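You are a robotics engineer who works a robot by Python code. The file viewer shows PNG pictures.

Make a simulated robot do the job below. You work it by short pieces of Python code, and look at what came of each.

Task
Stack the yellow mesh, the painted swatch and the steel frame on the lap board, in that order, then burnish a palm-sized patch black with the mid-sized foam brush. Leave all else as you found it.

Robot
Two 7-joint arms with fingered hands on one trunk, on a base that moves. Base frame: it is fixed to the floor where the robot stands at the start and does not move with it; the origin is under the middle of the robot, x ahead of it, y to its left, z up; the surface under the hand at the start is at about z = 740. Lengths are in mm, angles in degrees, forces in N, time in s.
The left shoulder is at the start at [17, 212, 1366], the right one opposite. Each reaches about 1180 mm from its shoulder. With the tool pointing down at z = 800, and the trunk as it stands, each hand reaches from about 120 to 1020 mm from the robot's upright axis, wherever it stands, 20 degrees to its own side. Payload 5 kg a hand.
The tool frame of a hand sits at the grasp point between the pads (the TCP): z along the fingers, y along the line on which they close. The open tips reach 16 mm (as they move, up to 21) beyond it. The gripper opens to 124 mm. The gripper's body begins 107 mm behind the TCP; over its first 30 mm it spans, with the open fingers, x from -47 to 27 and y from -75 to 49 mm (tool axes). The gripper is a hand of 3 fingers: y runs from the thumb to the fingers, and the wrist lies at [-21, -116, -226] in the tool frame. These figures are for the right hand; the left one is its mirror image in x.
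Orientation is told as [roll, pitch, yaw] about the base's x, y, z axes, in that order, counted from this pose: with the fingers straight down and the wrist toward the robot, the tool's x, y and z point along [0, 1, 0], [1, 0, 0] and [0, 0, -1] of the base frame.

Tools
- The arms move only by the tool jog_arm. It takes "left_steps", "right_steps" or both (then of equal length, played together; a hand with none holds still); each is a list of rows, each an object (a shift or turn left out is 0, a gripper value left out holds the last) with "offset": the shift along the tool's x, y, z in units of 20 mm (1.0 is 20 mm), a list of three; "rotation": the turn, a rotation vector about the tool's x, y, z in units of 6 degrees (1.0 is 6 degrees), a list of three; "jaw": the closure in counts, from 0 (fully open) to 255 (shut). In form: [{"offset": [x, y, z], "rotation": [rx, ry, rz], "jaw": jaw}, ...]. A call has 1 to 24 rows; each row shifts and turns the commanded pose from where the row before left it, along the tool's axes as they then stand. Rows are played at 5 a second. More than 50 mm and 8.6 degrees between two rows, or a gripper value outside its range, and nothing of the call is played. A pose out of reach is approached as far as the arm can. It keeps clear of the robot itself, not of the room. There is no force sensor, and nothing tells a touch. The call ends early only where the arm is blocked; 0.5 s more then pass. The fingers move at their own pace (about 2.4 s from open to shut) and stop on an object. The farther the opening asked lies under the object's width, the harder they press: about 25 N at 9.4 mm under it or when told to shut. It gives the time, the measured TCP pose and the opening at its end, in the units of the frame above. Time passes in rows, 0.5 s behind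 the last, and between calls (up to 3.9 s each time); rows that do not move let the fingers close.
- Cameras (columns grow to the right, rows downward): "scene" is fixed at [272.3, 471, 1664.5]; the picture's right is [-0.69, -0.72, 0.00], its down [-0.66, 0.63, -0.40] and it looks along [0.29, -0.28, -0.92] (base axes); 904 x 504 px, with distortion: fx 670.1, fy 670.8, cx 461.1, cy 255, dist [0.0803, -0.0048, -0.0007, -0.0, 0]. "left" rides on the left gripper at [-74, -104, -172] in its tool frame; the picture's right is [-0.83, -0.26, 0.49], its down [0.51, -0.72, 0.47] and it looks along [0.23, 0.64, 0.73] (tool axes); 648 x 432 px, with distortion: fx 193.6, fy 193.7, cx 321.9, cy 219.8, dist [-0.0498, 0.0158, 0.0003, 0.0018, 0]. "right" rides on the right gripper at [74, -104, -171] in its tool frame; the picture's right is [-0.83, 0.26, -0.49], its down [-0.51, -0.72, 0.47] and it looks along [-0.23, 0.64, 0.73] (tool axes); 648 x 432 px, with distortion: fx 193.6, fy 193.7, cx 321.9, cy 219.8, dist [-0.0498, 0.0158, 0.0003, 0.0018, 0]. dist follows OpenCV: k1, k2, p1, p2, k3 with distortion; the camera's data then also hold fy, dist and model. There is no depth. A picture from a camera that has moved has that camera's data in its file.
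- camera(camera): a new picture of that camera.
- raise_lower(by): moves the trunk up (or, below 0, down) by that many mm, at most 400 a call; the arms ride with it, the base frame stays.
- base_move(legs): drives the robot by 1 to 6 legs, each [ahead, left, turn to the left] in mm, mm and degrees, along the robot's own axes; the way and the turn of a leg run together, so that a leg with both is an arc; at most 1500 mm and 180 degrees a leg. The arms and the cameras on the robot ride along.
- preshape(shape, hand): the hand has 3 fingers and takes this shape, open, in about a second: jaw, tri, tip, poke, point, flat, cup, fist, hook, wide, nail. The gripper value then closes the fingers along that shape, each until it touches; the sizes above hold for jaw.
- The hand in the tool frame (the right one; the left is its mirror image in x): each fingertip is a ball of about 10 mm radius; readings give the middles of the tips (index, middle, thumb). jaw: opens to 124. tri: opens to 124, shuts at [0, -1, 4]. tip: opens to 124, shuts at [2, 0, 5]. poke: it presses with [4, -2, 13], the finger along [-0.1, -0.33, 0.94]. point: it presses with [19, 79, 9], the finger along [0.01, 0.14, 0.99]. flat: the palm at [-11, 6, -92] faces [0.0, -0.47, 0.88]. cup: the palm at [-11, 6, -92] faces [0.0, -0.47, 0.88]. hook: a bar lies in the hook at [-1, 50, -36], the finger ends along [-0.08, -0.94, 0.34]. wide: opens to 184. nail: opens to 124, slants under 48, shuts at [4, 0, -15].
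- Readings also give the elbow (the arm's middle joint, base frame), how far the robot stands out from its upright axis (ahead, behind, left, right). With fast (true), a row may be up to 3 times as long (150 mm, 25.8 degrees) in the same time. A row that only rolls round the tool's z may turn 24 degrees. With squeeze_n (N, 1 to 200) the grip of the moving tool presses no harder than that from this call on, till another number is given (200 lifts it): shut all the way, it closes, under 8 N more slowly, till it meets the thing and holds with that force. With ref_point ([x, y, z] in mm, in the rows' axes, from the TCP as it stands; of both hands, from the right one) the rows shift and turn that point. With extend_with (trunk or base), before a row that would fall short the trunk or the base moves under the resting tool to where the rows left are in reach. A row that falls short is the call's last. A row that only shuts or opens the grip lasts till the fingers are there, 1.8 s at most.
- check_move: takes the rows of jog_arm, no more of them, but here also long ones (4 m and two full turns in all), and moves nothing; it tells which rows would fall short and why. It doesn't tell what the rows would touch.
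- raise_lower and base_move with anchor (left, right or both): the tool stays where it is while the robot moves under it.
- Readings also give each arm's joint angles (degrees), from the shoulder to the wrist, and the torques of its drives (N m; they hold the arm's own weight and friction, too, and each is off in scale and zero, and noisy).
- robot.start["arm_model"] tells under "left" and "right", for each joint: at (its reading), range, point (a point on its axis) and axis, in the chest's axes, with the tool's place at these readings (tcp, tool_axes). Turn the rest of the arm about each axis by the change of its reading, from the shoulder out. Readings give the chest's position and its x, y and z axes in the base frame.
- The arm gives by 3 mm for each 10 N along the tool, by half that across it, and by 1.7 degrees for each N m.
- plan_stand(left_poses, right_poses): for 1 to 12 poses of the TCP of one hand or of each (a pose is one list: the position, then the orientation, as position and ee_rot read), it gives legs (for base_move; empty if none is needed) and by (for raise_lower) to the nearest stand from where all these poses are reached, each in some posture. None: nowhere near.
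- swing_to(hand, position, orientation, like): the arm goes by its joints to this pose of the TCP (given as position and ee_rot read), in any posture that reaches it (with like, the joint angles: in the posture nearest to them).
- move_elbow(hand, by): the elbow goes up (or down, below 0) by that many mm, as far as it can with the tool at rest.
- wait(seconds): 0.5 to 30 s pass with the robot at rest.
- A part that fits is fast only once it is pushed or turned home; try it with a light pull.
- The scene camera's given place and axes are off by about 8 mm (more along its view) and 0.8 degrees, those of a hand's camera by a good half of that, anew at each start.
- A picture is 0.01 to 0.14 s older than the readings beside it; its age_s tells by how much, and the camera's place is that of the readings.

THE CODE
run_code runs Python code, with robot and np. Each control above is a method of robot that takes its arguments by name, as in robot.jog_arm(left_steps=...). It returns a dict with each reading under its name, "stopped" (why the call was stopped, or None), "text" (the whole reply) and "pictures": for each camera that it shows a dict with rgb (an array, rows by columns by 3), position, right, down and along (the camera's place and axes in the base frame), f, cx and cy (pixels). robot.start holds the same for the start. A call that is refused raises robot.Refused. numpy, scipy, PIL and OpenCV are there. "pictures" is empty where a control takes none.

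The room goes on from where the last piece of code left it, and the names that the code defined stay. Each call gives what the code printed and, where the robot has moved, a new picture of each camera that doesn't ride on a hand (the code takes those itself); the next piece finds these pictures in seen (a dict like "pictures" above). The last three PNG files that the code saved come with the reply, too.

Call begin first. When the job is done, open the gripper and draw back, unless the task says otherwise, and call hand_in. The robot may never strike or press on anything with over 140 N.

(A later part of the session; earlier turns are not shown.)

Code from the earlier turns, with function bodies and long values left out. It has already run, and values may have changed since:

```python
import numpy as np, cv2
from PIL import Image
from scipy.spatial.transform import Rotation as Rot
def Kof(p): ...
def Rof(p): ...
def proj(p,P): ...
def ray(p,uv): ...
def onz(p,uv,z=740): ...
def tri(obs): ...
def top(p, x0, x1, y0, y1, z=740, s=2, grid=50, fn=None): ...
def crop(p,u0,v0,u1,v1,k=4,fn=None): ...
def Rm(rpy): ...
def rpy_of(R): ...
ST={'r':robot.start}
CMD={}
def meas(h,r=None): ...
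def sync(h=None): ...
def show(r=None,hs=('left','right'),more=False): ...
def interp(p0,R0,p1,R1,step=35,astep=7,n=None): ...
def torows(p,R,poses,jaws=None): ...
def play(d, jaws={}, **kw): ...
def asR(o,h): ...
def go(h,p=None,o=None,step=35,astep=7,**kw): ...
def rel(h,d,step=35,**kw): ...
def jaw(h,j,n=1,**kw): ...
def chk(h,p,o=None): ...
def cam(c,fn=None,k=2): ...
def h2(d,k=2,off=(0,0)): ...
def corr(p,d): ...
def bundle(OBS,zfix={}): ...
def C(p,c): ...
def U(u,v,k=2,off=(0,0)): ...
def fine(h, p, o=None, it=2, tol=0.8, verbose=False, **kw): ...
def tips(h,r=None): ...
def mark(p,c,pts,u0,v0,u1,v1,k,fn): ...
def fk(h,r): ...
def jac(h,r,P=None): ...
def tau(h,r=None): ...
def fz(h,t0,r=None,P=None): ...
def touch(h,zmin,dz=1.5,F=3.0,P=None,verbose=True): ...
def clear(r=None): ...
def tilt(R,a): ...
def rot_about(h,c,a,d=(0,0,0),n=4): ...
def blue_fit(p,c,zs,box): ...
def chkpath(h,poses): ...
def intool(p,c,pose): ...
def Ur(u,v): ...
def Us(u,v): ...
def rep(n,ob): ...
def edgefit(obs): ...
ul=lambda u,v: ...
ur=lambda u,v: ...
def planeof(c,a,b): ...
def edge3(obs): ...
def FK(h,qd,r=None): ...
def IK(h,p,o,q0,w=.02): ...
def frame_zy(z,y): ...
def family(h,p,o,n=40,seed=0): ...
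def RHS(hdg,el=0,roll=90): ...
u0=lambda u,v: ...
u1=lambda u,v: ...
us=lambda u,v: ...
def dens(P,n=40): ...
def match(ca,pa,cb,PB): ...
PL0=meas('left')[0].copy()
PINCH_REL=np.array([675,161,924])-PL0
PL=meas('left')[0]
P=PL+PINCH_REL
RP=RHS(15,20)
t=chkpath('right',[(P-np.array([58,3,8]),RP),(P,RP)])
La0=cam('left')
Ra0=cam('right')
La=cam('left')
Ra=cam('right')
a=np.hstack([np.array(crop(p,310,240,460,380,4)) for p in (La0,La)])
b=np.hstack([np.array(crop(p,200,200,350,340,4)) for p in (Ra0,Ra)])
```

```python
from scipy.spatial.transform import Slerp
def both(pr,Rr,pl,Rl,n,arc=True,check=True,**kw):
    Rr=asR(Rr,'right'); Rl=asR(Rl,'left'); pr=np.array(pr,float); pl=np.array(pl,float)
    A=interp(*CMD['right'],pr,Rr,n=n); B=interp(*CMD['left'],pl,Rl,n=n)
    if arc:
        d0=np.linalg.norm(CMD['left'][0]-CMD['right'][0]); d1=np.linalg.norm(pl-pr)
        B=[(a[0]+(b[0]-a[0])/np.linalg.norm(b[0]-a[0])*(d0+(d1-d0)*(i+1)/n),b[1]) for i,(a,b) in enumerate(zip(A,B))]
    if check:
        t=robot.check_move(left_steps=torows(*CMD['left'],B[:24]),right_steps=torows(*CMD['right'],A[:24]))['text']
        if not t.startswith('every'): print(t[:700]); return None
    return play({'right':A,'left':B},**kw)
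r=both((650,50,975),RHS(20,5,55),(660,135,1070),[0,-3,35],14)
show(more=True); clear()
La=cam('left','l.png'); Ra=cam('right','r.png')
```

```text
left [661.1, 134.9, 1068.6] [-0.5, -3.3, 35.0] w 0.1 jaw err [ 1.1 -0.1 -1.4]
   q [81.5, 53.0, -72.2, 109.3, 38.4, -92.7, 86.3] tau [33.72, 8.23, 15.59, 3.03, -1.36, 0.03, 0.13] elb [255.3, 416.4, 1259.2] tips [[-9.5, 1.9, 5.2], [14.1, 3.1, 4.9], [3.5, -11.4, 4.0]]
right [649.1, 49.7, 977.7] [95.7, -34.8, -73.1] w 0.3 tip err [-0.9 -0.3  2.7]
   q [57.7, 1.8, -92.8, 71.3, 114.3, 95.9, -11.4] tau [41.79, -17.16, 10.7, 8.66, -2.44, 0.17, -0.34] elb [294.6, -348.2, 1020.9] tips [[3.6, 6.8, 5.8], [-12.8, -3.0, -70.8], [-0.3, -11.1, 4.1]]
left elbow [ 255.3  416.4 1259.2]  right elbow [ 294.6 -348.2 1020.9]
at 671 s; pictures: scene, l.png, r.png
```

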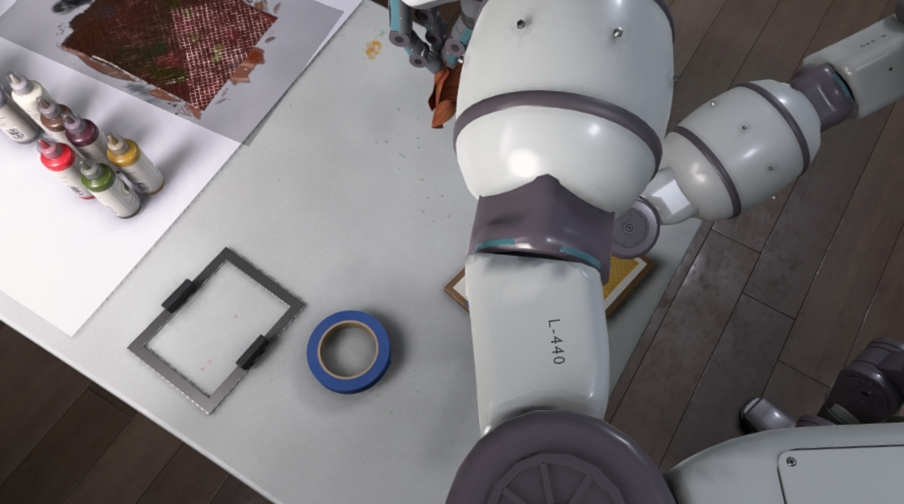

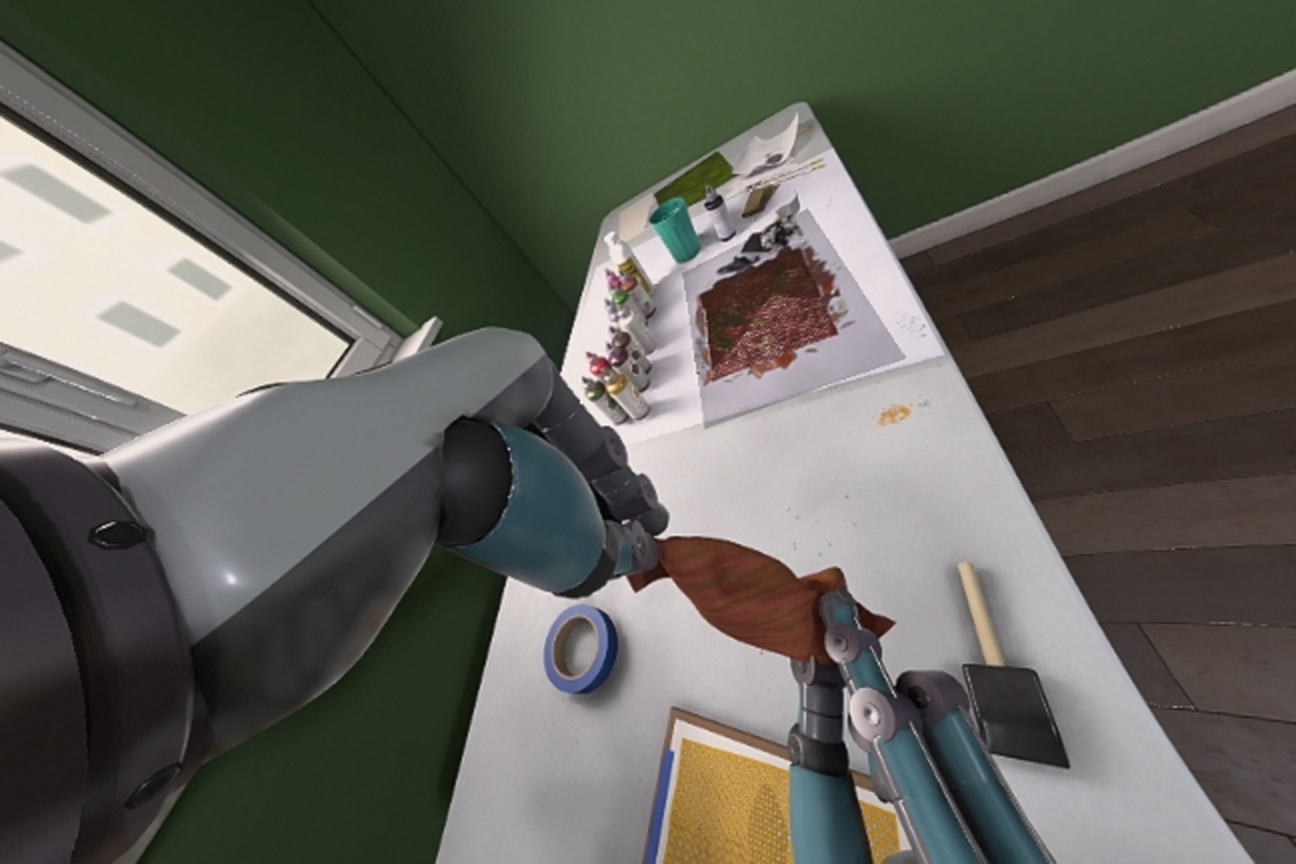

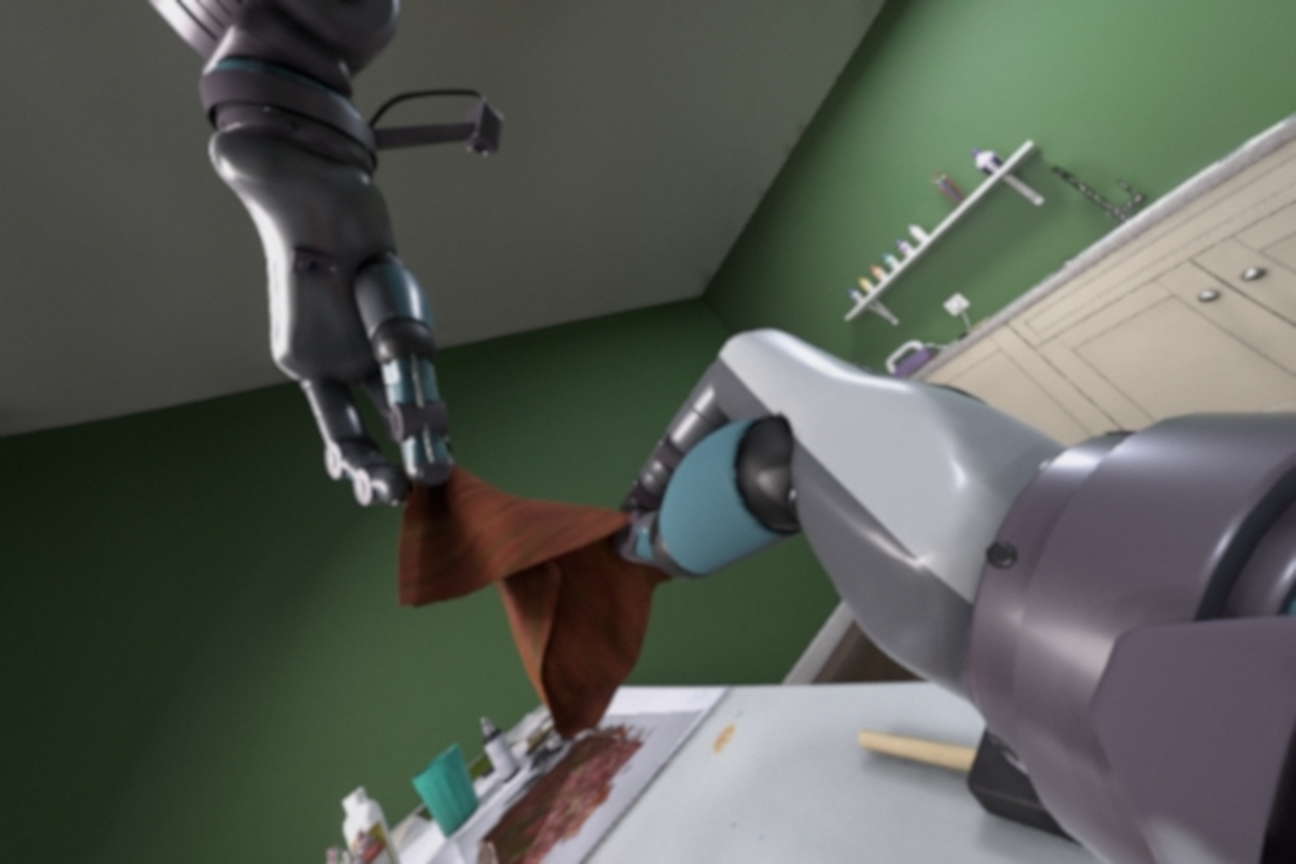

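```python
r=both((630,120,1020),RHS(25,-25,0),(665,242,1025),[0,0,0],18)
robot.wait(seconds=1.5)
show(more=True); clear()
Sa=cam('scene','s.png'); La=cam('left','l.png'); Ra=cam('right','r.png')
```

```text
left [666.0, 241.8, 1025.1] [-0.4, -0.2, 0.0] w 0.1 jaw err [ 1.  -0.2  0.1]
   q [78.0, 66.6, -72.2, 101.4, 56.6, -57.1, 41.2] tau [29.15, 12.4, 16.29, 2.07, -0.74, 0.72, 0.12] elb [159.6, 479.4, 1278.0] tips [[-9.5, 1.9, 5.2], [14.1, 3.1, 4.9], [3.5, -11.4, 4.0]]
right [630.6, 118.8, 1022.6] [-0.1, -64.7, 25.3] w 0.3 tip err [ 0.6 -1.2  2.6]
   q [77.7, 11.3, -104.8, 95.1, 134.1, 70.4, -68.3] tau [46.98, -8.19, 15.75, 6.2, -2.23, 0.28, -0.23] elb [383.0, -428.5, 1151.4] tips [[3.6, 6.8, 5.8], [-12.8, -3.0, -70.8], [-2.7, -10.2, 4.3]]
left elbow [ 159.6  479.4 1278. ]  **NEAR SHELF** right elbow [ 383.  -428.5 1151.4]
at 683 s; pictures: scene, s.png, l.png, r.png
```

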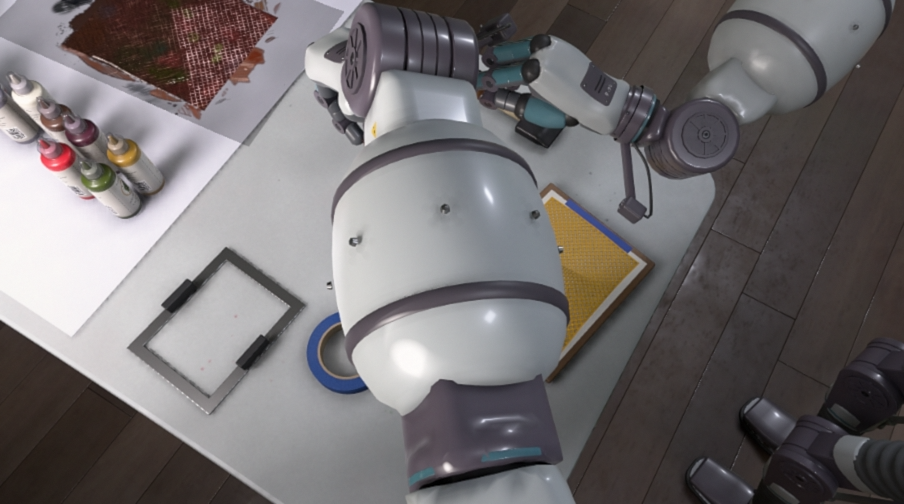

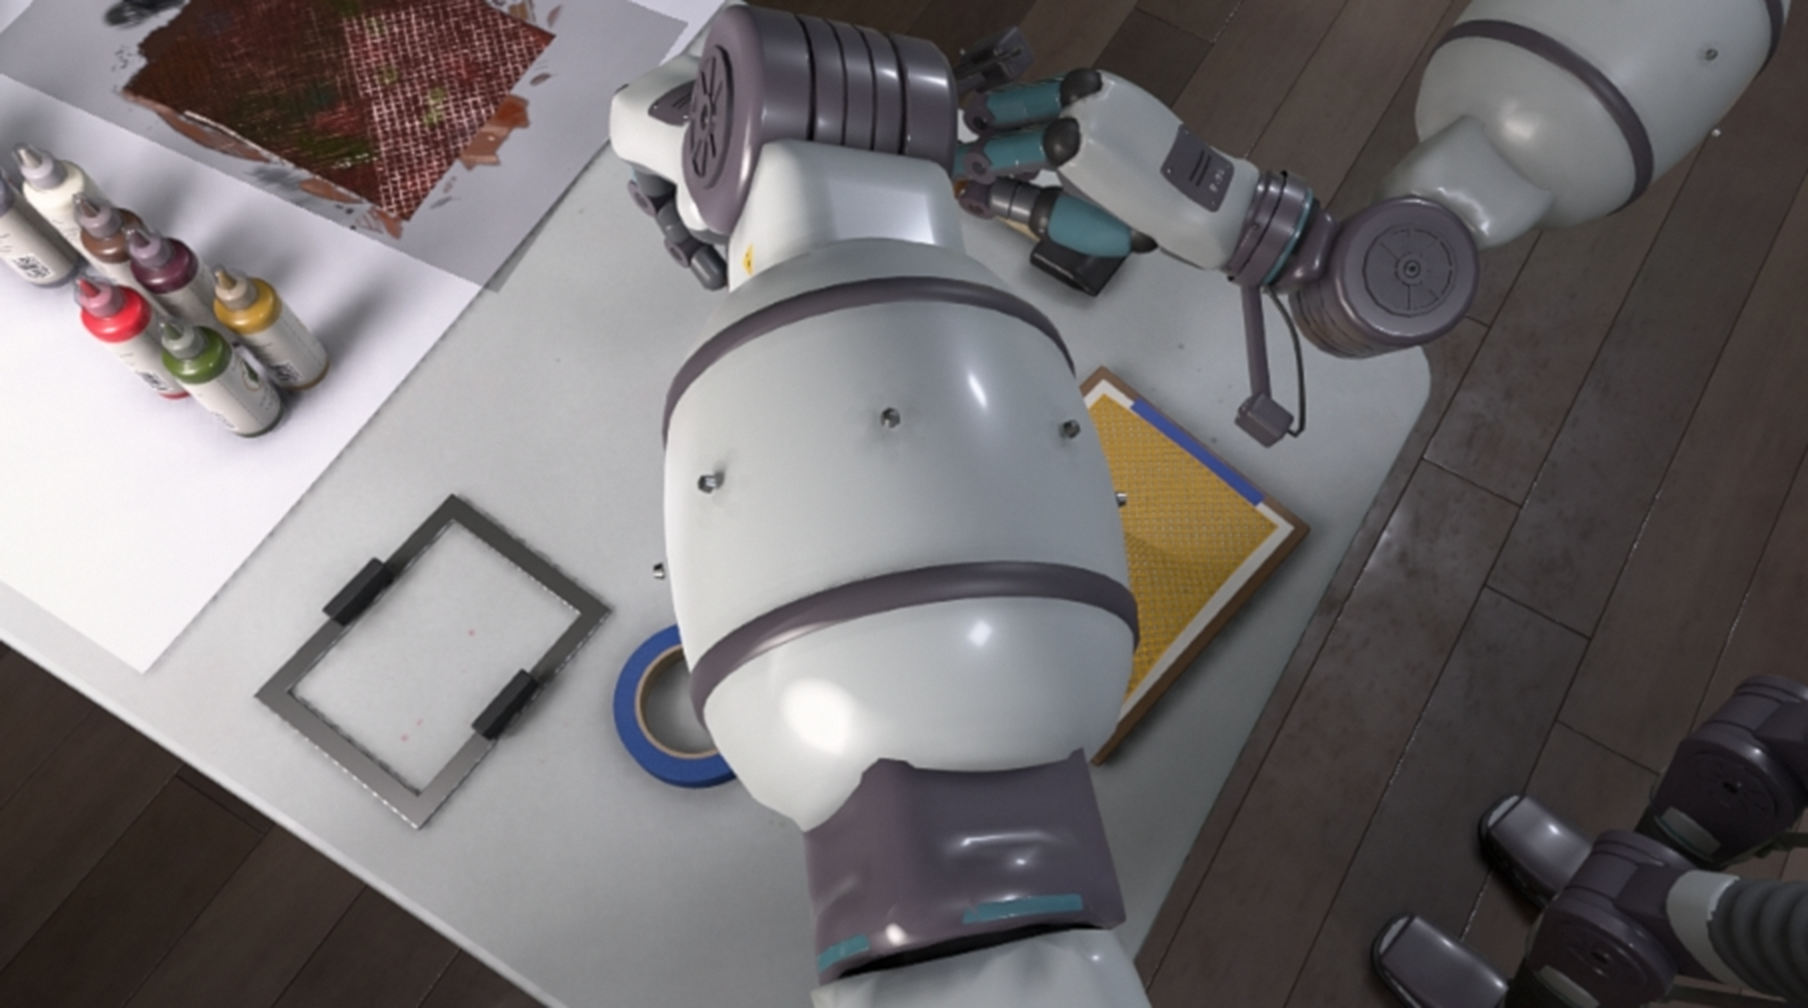

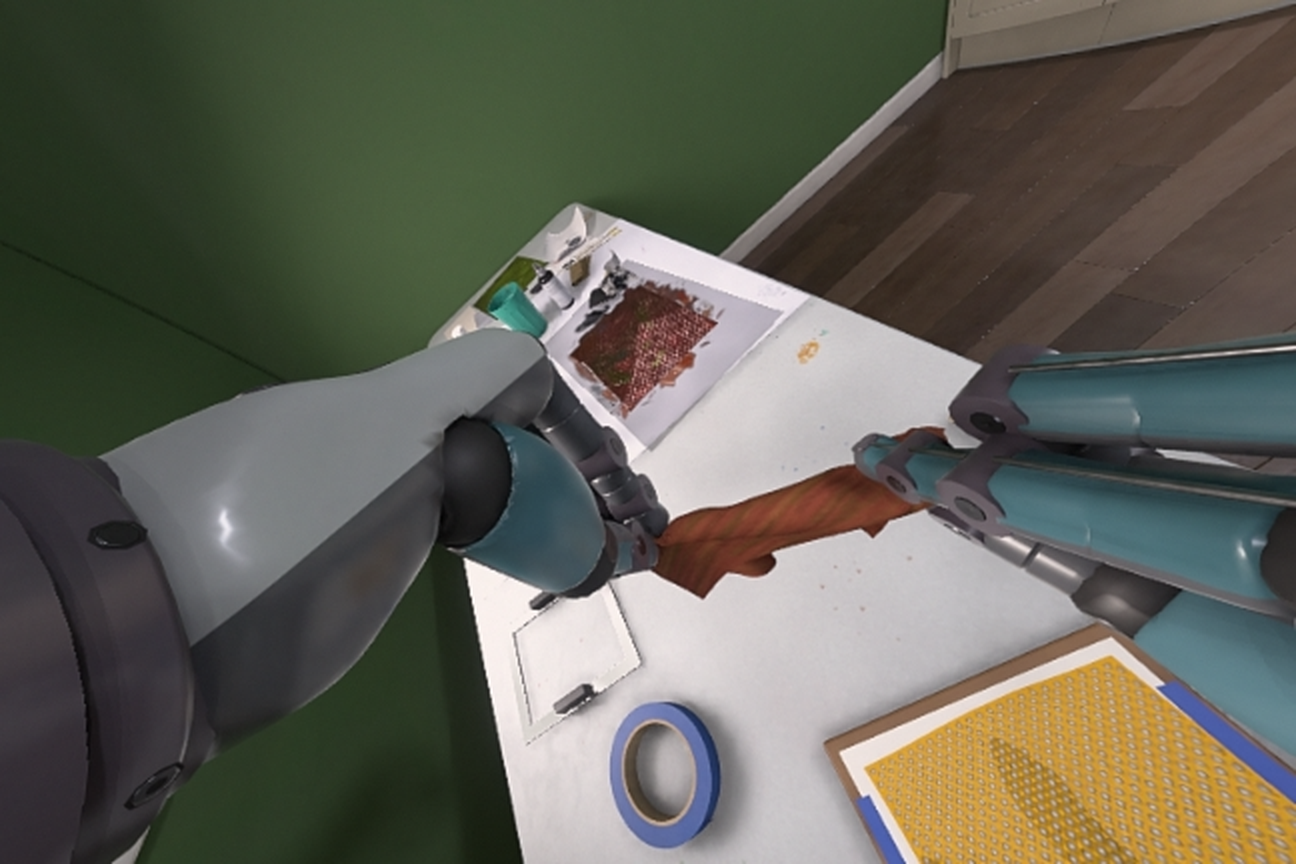

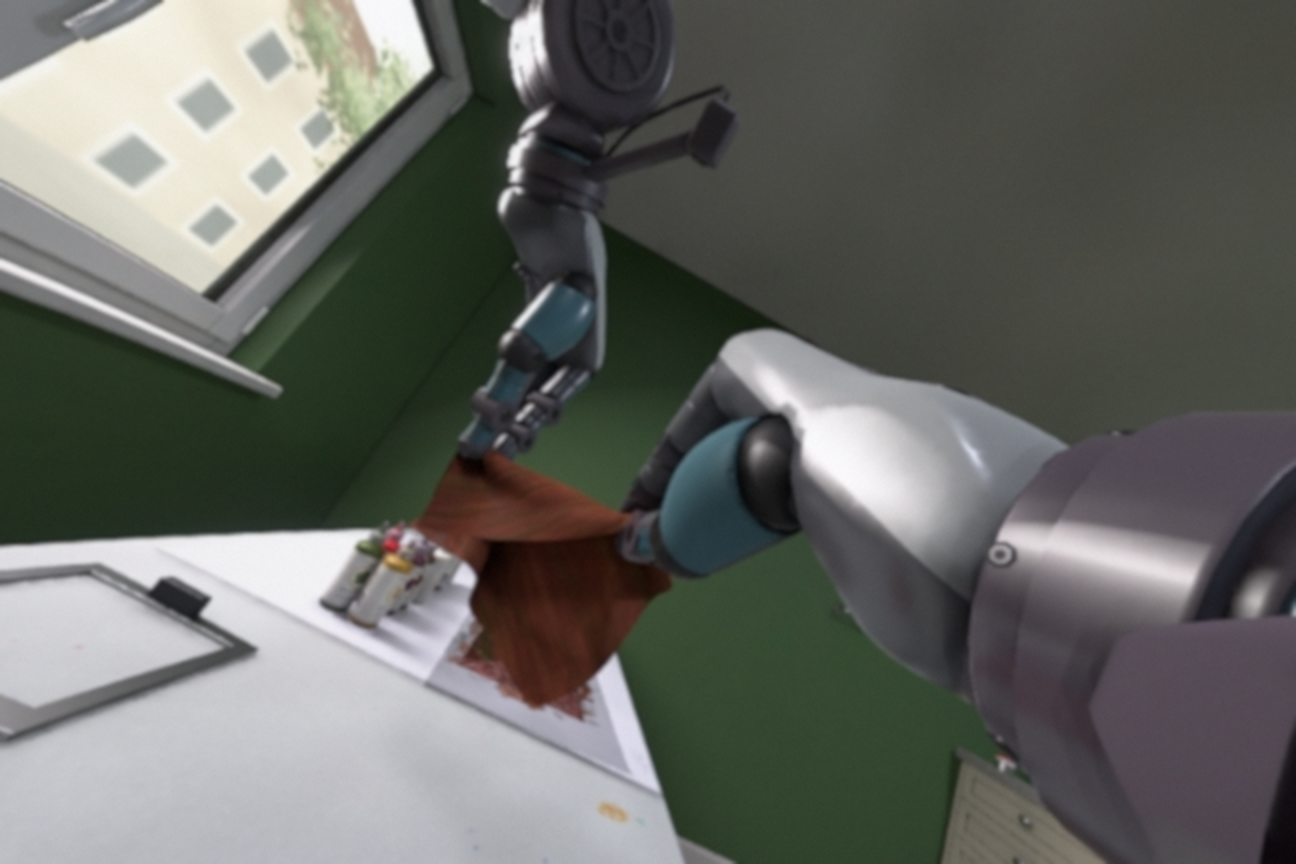

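```python
ST['r']=robot.move_elbow(hand='left',by=-230); sync('left'); clear()
r=both((630,110,1030),RHS(22,-40,0),(655,225,985),[-8,0,-5],8)
if r is not None:
    jaw('left',190,3)
    go('left',(650,290,1010),[-8,0,-5],step=15)
    robot.wait(seconds=4)
    show(more=True); clear()
    Sa=cam('scene','s.png'); La=cam('left','l.png'); Ra=cam('right','r.png')
```

```text
left elbow [ 164.8  356.8 1046.6]  right elbow [ 383.  -428.5 1151.4] 
left [649.2, 289.5, 1009.8] [-8.4, -0.2, -4.9] w 30.9 jaw err [-0.8 -0.5 -0.2]
   q [36.5, 42.2, -2.1, 96.5, 50.6, -79.8, 5.6] tau [27.73, 22.58, 9.47, 10.08, 0.16, 1.08, 0.13] elb [130.6, 377.6, 1048.6] tips [[-7.9, 25.3, 5.0], [16.6, 25.9, 5.1], [0.8, -28.0, 3.5]]
right [628.7, 109.9, 1031.0] [-0.2, -49.9, 22.3] w 0.3 tip err [-1.3 -0.1  1. ]
   q [79.1, 12.6, -98.2, 100.7, 155.4, 69.0, -82.7] tau [46.27, -8.45, 14.3, 6.1, -2.63, 0.05, -0.23] elb [387.6, -440.5, 1163.0] tips [[3.6, 6.8, 5.8], [-12.8, -3.0, -70.8], [-2.7, -10.2, 4.3]]
left elbow [ 130.6  377.6 1048.6]  right elbow [ 387.6 -440.5 1163. ]
at 702 s; pictures: scene, s.png, l.png, r.png
```

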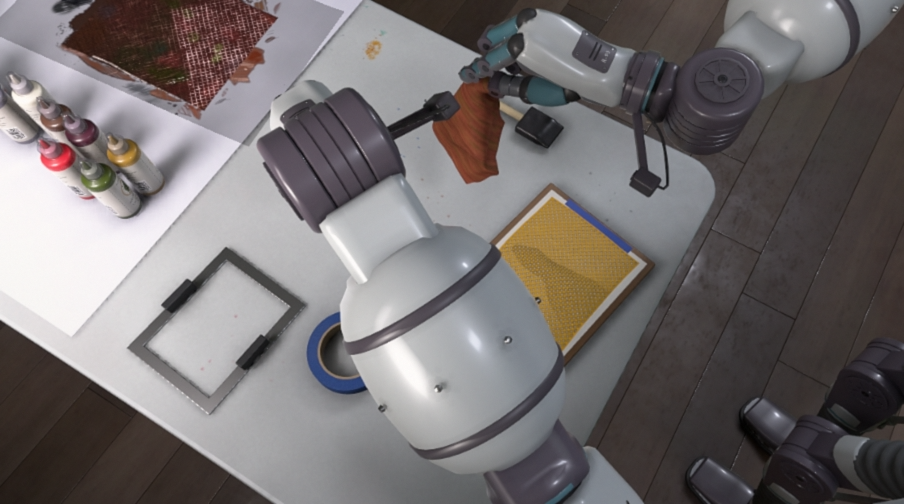

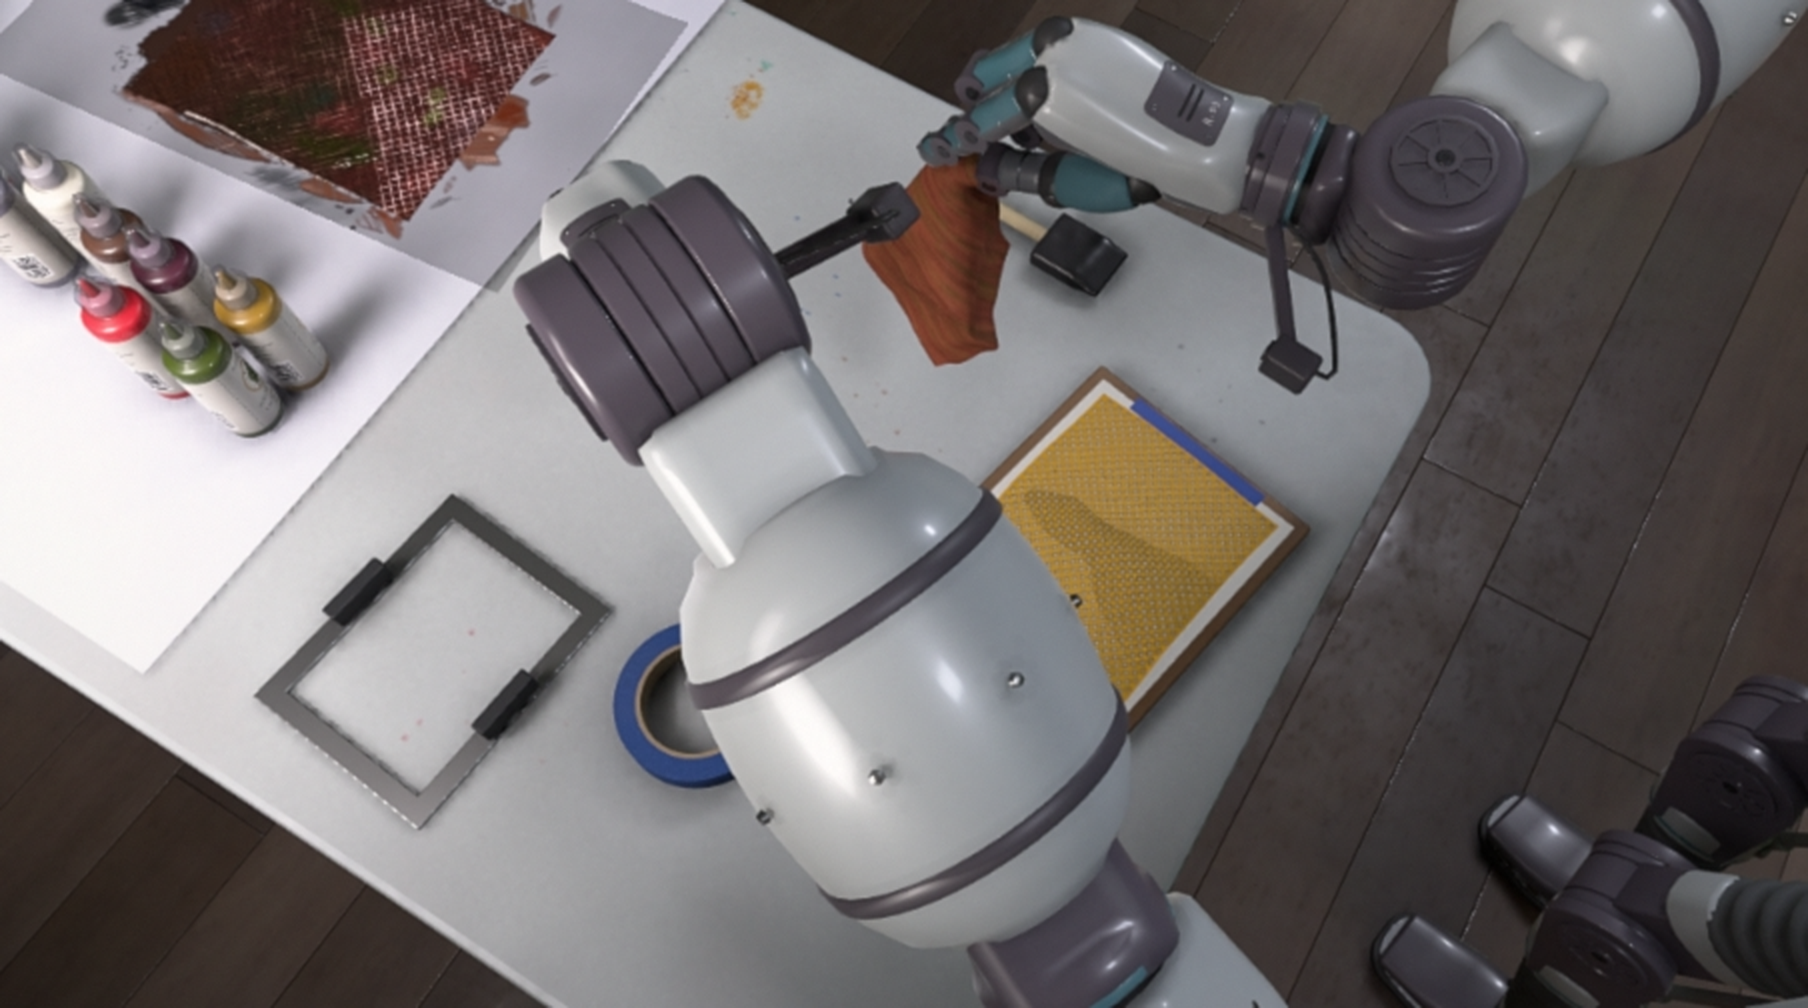

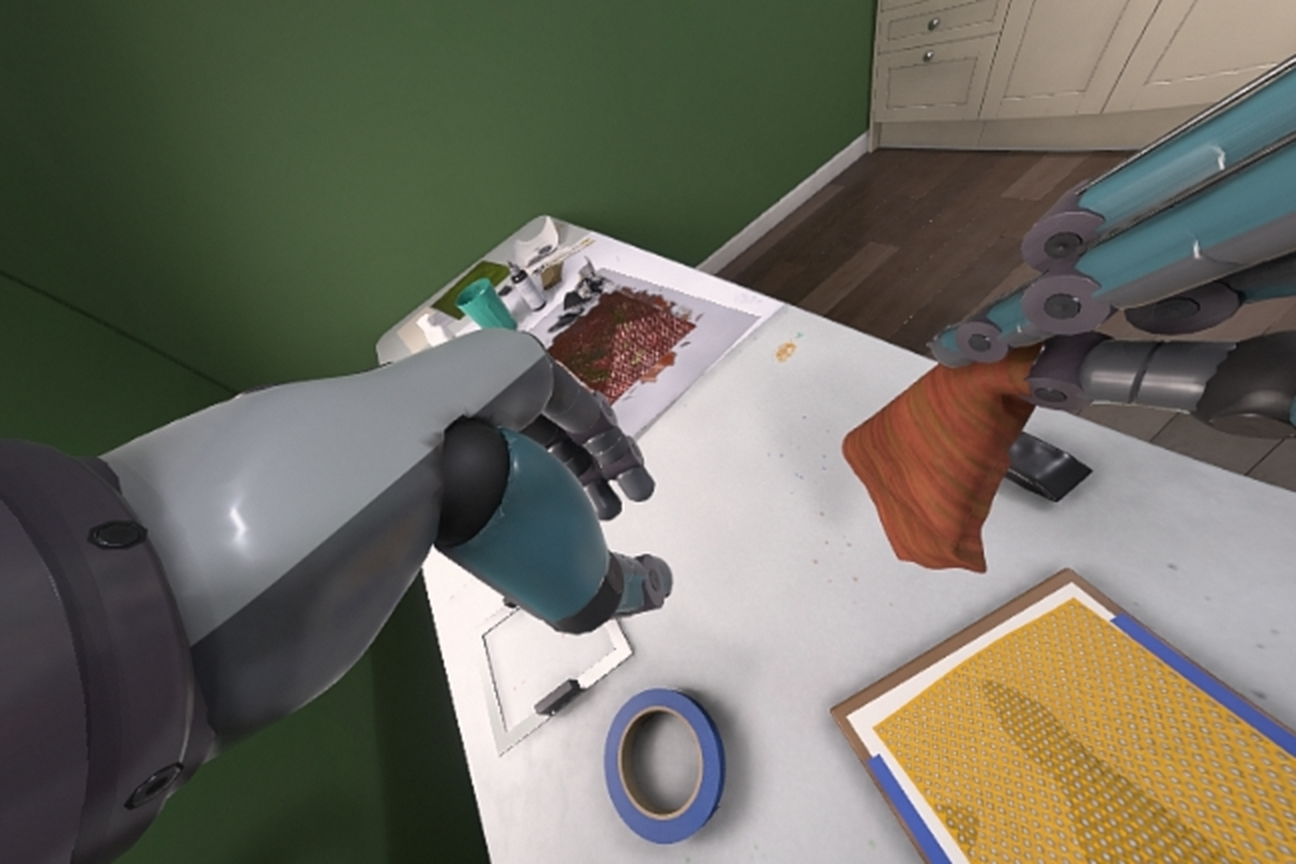

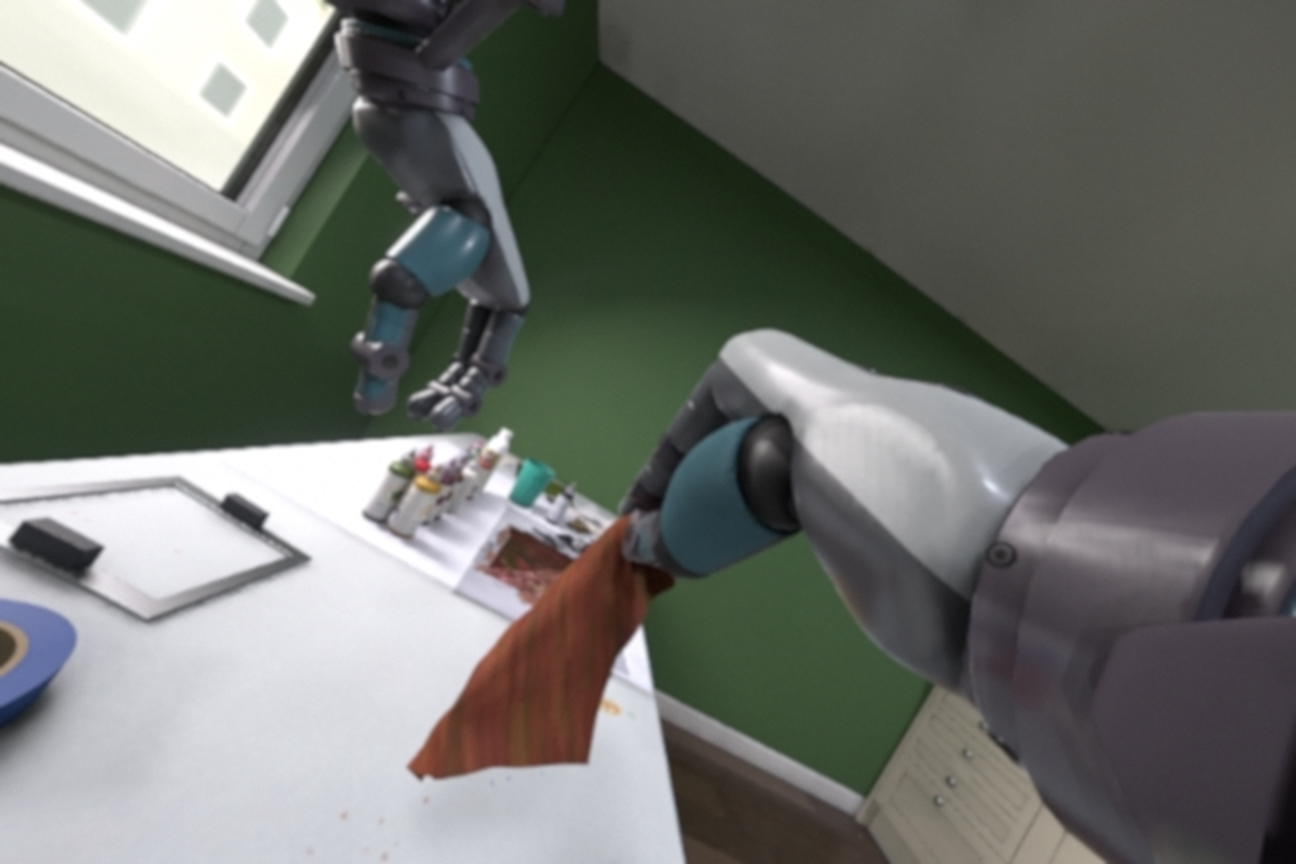

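```python
robot.wait(seconds=3)
Sa=cam('scene'); La=cam('left'); Ra=cam('right')
crop(Sa,410,60,530,200,7,'s.png'); crop(La,400,160,540,300,7,'l.png'); crop(Ra,190,240,350,400,6,'r.png')
cs,cl,cr=C(Sa,'scene'),C(La,'left'),C(Ra,'right'); print(np.round(cl['position']),np.round(cr['position']))
us=lambda u,v:U(u,v,7,(410,60)); ul=lambda u,v:U(u,v,7,(400,160)); ur=lambda u,v:U(u,v,6,(190,240))
```

```text
[ 547.  245. 1191.] [ 413.   99. 1067.]
at 705 s; pictures: scene, s.png, l.png, r.png
```

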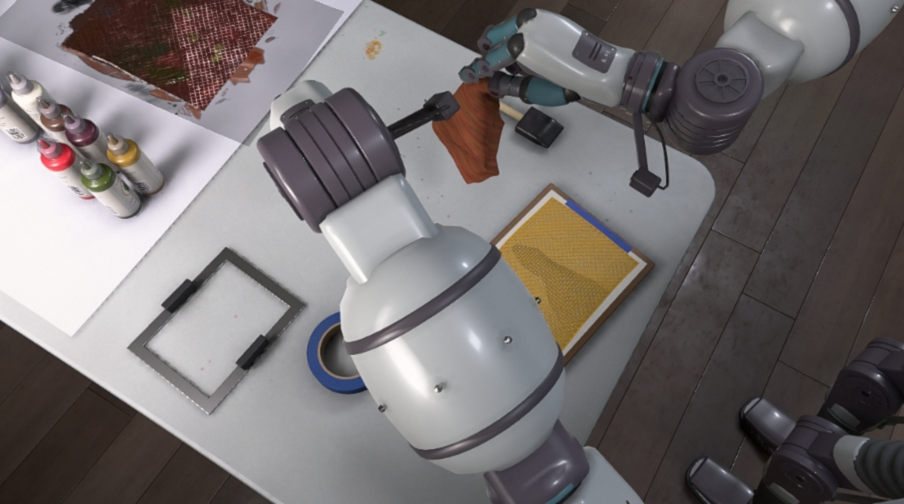

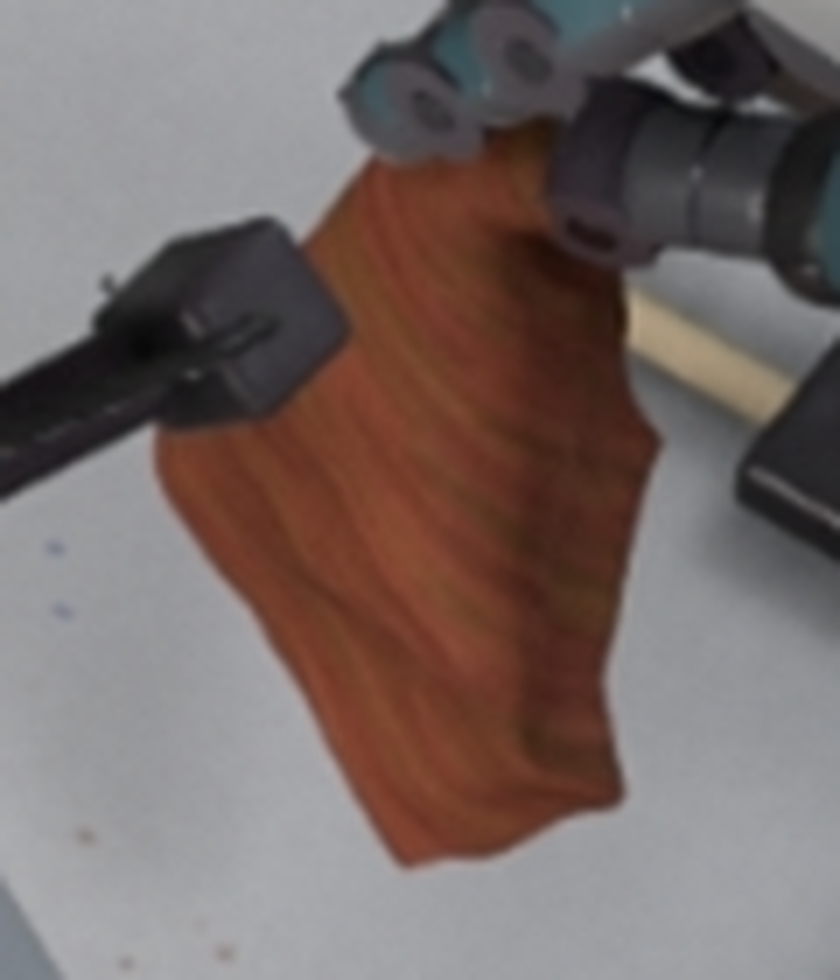

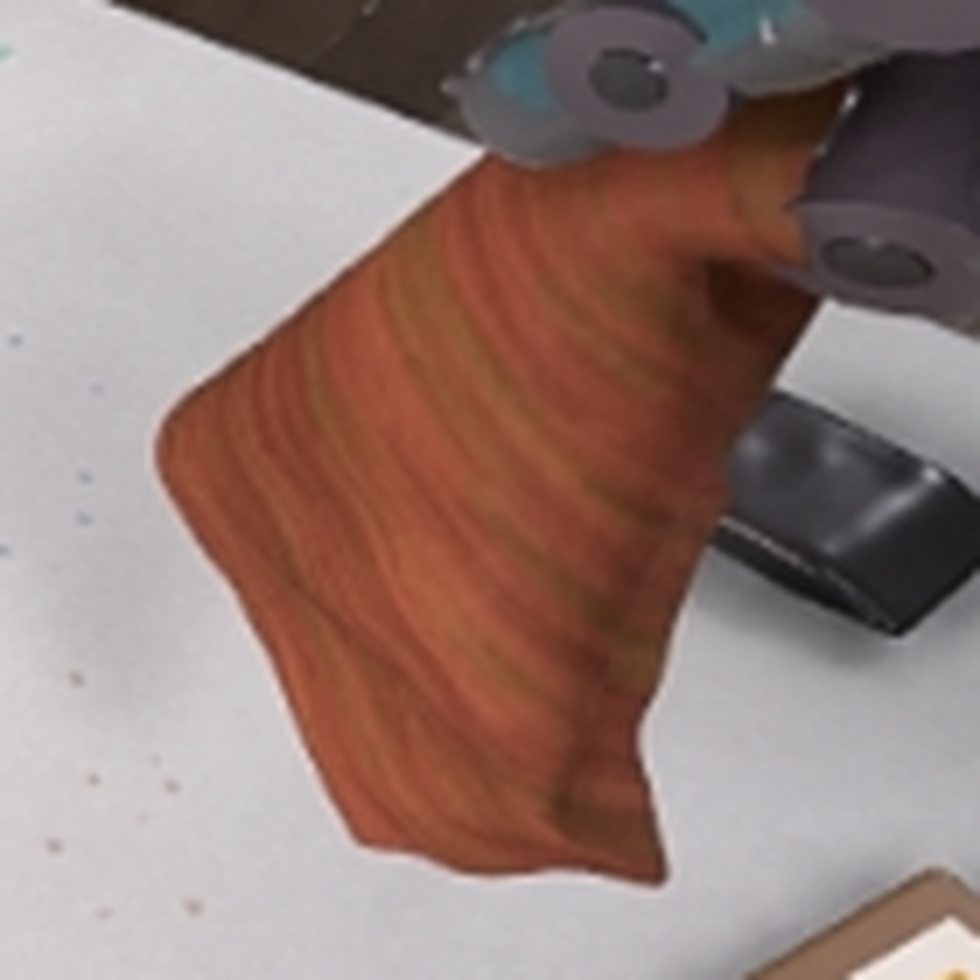

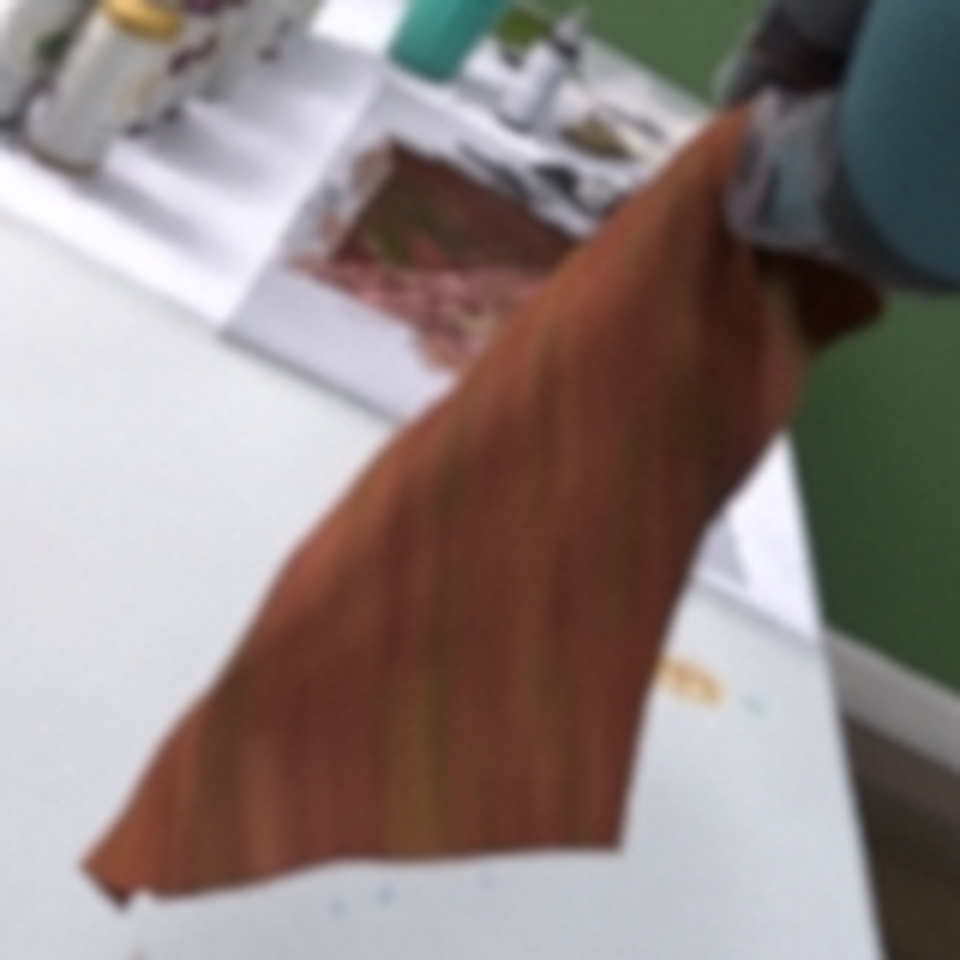

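```python
NL,e=tri([(cs,us(663,440)),(cr,ur(622,853))]); print('NL',NL,e,np.round((proj(cl,NL)[0]-(400,160)+.5)*7))
print('a',tri([(cs,us(625,800)),(cl,ul(667,882)),(cr,ur(122,908))]))
print('a',tri([(cs,us(625,800)),(cl,ul(667,882)),(cr,ur(150,897))]))
print('b',tri([(cs,us(405,868)),(cl,ul(360,842)),(cr,ur(82,865))]))
print('c',tri([(cs,us(155,455)),(cl,ul(155,450))]))
ES=[us(*p) for p in dens([(663,440),(635,540),(605,680),(625,800)],20)]
for X,e in match(cr,[ur(*p) for p in [(560,850),(480,852),(400,860),(340,862),(260,880),(200,895)]],cs,ES): print(np.round(X,1),round(e,2),round(np.linalg.norm(X-NL)),np.round((proj(cl,X)[0]-(400,160)+.5)*7))
ES=[us(*p) for p in dens([(663,440),(632,390),(625,330),(625,270)],20)]
print()
for X,e in match(cr,[ur(*p) for p in [(632,780),(645,700),(670,620),(705,530)]],cs,ES): print(np.round(X,1),round(e,2),round(np.linalg.norm(X-NL)),np.round((proj(cl,X)[0]-(400,160)+.5)*7))
```

```text
NL [616.87  67.84 912.41] [array([-0.2,  0.6]), array([ 0.7, -0.1])] [723. 514.]
a (array([569.6 , 124.5 , 903.18]), [array([-0.1,  1.3]), array([-0.8,  3.3]), array([ 7.7, -2.3])])
a (array([570.31, 123.79, 903.72]), [array([-0.1,  0.4]), array([-0.7,  2.4]), array([ 4.6, -1.1])])
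b (array([606.25, 144.68, 860.2 ]), [array([-0.1, -0.2]), array([-0.4,  1.3]), array([ 1.9, -0.2])])
c (array([702.03, 121.42, 873.75]), [array([-0.3, -0.1]), array([0.3, 0.1])])
[610.8  78.  910.5] 0.3 12 [701. 570.]
[603.7  89.4 907.6] 0.3 26 [675. 637.]
[596.7 100.  903.9] 0.3 39 [651. 705.]
[591.7 107.4 902.4] 0.37 48 [636. 750.]
[580.4 115.7 902.6] 0.14 61 [651. 827.]
[573.2 121.1 902.4] 0.0 70 [660. 879.]

[612.9  73.8 926. ] 0.0 15 [740. 508.]
[612.4  79.1 938.8] 0.0 29 [741. 488.]
[613.5  82.5 951.8] 0.14 42 [743. 453.]
[613.1  85.4 968.2] 0.14 59 [766. 407.]
at 705 s; pictures: none, as the robot has not moved
```

```python
def RV(yaw,dip,pitch=0):
    # z down, closing axis heading yaw, tool x dipped by dip, then pitched about horizontal axis
    R=Rm([0,0,0])@Rot.from_euler('y',-dip,degrees=True).as_matrix()
    return Rot.from_euler('z',yaw,degrees=True).as_matrix()@Rot.from_euler('y',pitch,degrees=True).as_matrix()@R
print(np.round(RV(0,30),2))
for yaw,dip,pit in ((-30,30,-10),(-50,20,-10),(-20,45,-10),(0,60,0),(-70,0,-10)):
    R_=RV(yaw,dip,pit); print(yaw,dip,pit,chkpath('right',[((620,110,1040),[0,-25,10]),((620,110,1040),R_)])[:150].replace('\n',' '))
    q,e,pt=IK('right',(620,110,1040),R_,[79,12,-98,100,-25,-69,97]); print('    ',np.round(q),round(e,1),np.round(pt[3]),np.round(pt[5]))
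    q,e,pt=IK('right',(620,110,1040),R_,[79,12,-98,100,155,69,-83]); print('    ',np.round(q),round(e,1),np.round(pt[3]),np.round(pt[5]))
```

```text
[[ 0.    1.    0.  ]
 [ 0.87  0.   -0.5 ]
 [-0.5   0.   -0.87]]
-30 30 -10 right hand would fall short: row 2 (row 2: the arm would meet the other arm; short by 0.0 mm and 16.0 degrees; the last pose is in reach with the trun
     [  96.  -23. -101.   50.   48. -115.   89.] 6.6 [ 376. -149. 1302.] [ 533.  258. 1226.]
     [  69.  -23.  -60.   58.  164.  115. -119.] 45.4 [ 320. -153. 1137.] [ 525.  231. 1217.]
-50 20 -10 right hand would fall short: row 2 (row 2: joint 2, 6 at its end (1 is at the shoulder); short by 2.0 mm and 24.0 degrees; no clear posture reaches th
     [  99.  -23. -103.   48.   62. -115.  110.] 12.2 [ 378. -150. 1323.] [ 558.  247. 1242.]
     [  67.  -23.  -54.   58.  164.  115. -102.] 71.6 [ 316. -155. 1128.] [ 545.  212. 1223.]
-20 45 -10 right hand would fall short: row 2 (row 2: the arm would meet the other arm; short by 0.0 mm and 22.0 degrees; no clear posture reaches the last pose 
     [  95.  -23. -103.   52.   43. -115.   75.] 27.1 [ 375. -150. 1297.] [ 518.  260. 1207.]
     [  71.  -23.  -67.   56.  164.  115. -131.] 49.9 [ 325. -151. 1147.] [ 511.  248. 1192.]
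0 60 0 right hand would fall short: row 2 (row 2: the arm would meet the other arm; short by 0.0 mm and 22.0 degrees; no clear posture reaches the last pose 
     [  87.  -23.  -95.   53.   21. -115.   44.] 18.7 [ 364. -149. 1244.] [ 492.  270. 1180.]
     [  72.  -23.  -73.   57.  164.  115. -153.] 26.2 [ 325. -150. 1148.] [ 484.  262. 1175.]
-70 0 -10 right hand would fall short: row 2 (row 2: joint 2, 6 at its end (1 is at the shoulder); short by 1.0 mm and 27.0 degrees; the last pose is in reach w
     [ 100.  -22. -105.   50.   67. -115.  139.] 0.0 [ 381. -154. 1330.] [ 548.  247. 1242.]
     [ 57. -23. -47.  70. 150. 115. -83.] 70.8 [ 271. -157. 1066.] [ 507.  185. 1218.]
at 705 s; pictures: scene
```

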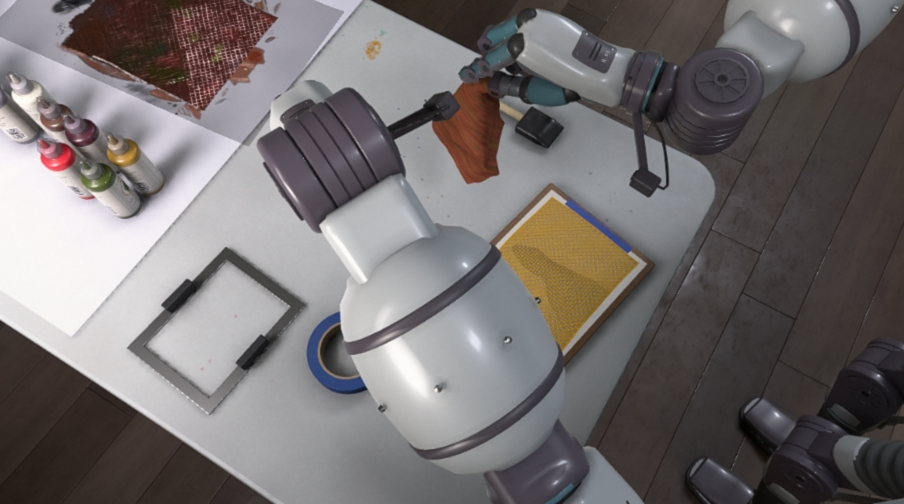

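```python
R_=RV(50,65,0); print(rpy_of(R_))
tl=chkpath('left',[((690,370,1000),[0,0,0])]); print(tl[:30])
go('left',(690,370,1000),[0,0,0],step=20); clear()
t=chkpath('right',[((640,90,1060),R_)]); print(t[:300])
if t.startswith('every'):
    go('right',(640,90,1060),R_,step=8,astep=3)
    robot.wait(seconds=4)
    show(more=True); clear()
    Sa=cam('scene','s.png'); La=cam('left','l.png'); Ra=cam('right','r.png')
```

```text
[-65.   0.  50.]
every row is in reach
left fin
left elbow [ 160.7  383.4 1075.6]  right elbow [ 387.6 -440.5 1163. ] 
right hand would fall short: row 1 (row 1: joint 5, 7 at its end (1 is at the shoulder); short by 5.0 mm and 9.0 degrees; another posture of the arm reaches the last pose; with extend_with the robot looks for a place from which the rows are in reach)
right fingertips at the last pose, as now bent (b
at 707 s; pictures: scene
```

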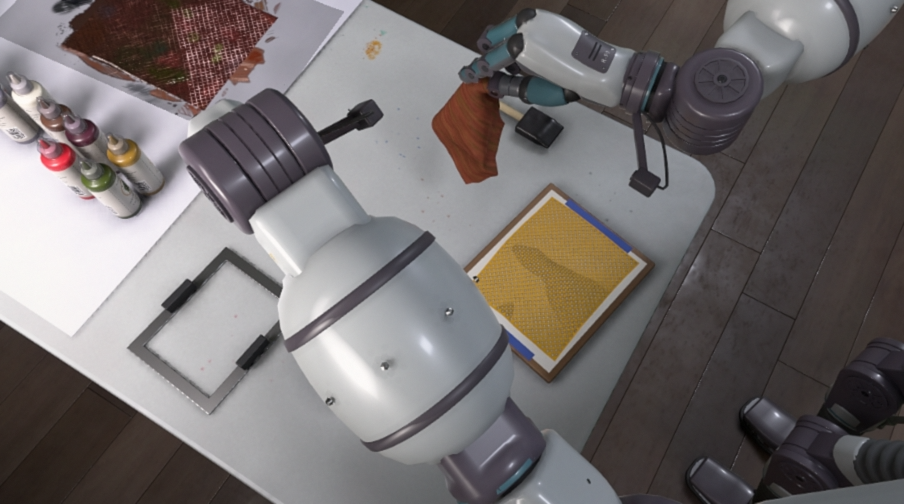

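```python
qa=np.array(ST['r']['right_joint angles'])
qb,e,pt=IK('right',(640,90,1060),R_,[70,0,-85,80,0,-60,-20]); print(np.round(qb),e,np.round(pt[3]))
def jpath(h,qa,qb,n):
    out=[]
    for s in np.linspace(0,1,n+1)[1:]:
        q=qa+(qb-qa)*s; p,R,pt=FK(h,q); out.append((q,p,R)); print(np.round(q),np.round(p),'z',np.round(R[:,2],2),'x',np.round(R[:,0],2),np.round(pt[3]))
    return out
JP=jpath('right',qa,qb,8)
```

```text
[ 67.  -4. -75.  90. -16. -90.   0.] 0.004675751875428992 [ 345. -302. 1087.]
[ 78.  11. -95.  99. 134.  49. -72.] [ 575.  210. 1105.] z [ 0.64  0.64 -0.43] x [-0.7   0.71  0.  ] [ 385. -422. 1153.]
[ 76.   8. -92.  98. 112.  29. -62.] [ 492.  276. 1135.] z [ 0.45  0.83 -0.34] x [-0.89  0.42 -0.16] [ 382. -404. 1143.]
[ 74.   6. -90.  97.  91.   9. -52.] [ 427.  308. 1110.] z [ 0.3   0.85 -0.43] x [-0.92  0.13 -0.38] [ 378. -387. 1132.]
[ 73.   4. -87.  95.  70. -10. -41.] [ 412.  314. 1052.] z [ 0.31  0.74 -0.6 ] x [-0.84 -0.08 -0.53] [ 373. -370. 1122.]
[ 71.   2. -84.  94.  48. -30. -31.] [ 453.  294. 1000.] z [ 0.48  0.49 -0.72] x [-0.76 -0.17 -0.62] [ 367. -352. 1113.]
[ 70.   0. -81.  93.  27. -50. -20.] [530. 248. 981.] z [ 0.69  0.16 -0.71] x [-0.7  -0.13 -0.71] [ 360. -335. 1104.]
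[ 68.  -2. -78.  91.   5. -70. -10.] [ 603.  177. 1006.] z [ 0.79 -0.23 -0.57] x [-0.58  0.04 -0.81] [ 353. -318. 1095.]
[ 67.  -4. -75.  90. -16. -90.   0.] [ 640.   90. 1060.] z [ 0.69 -0.58 -0.42] x [-0.32  0.27 -0.91] [ 345. -302. 1087.]
at 707 s; pictures: none, as the robot has not moved
```

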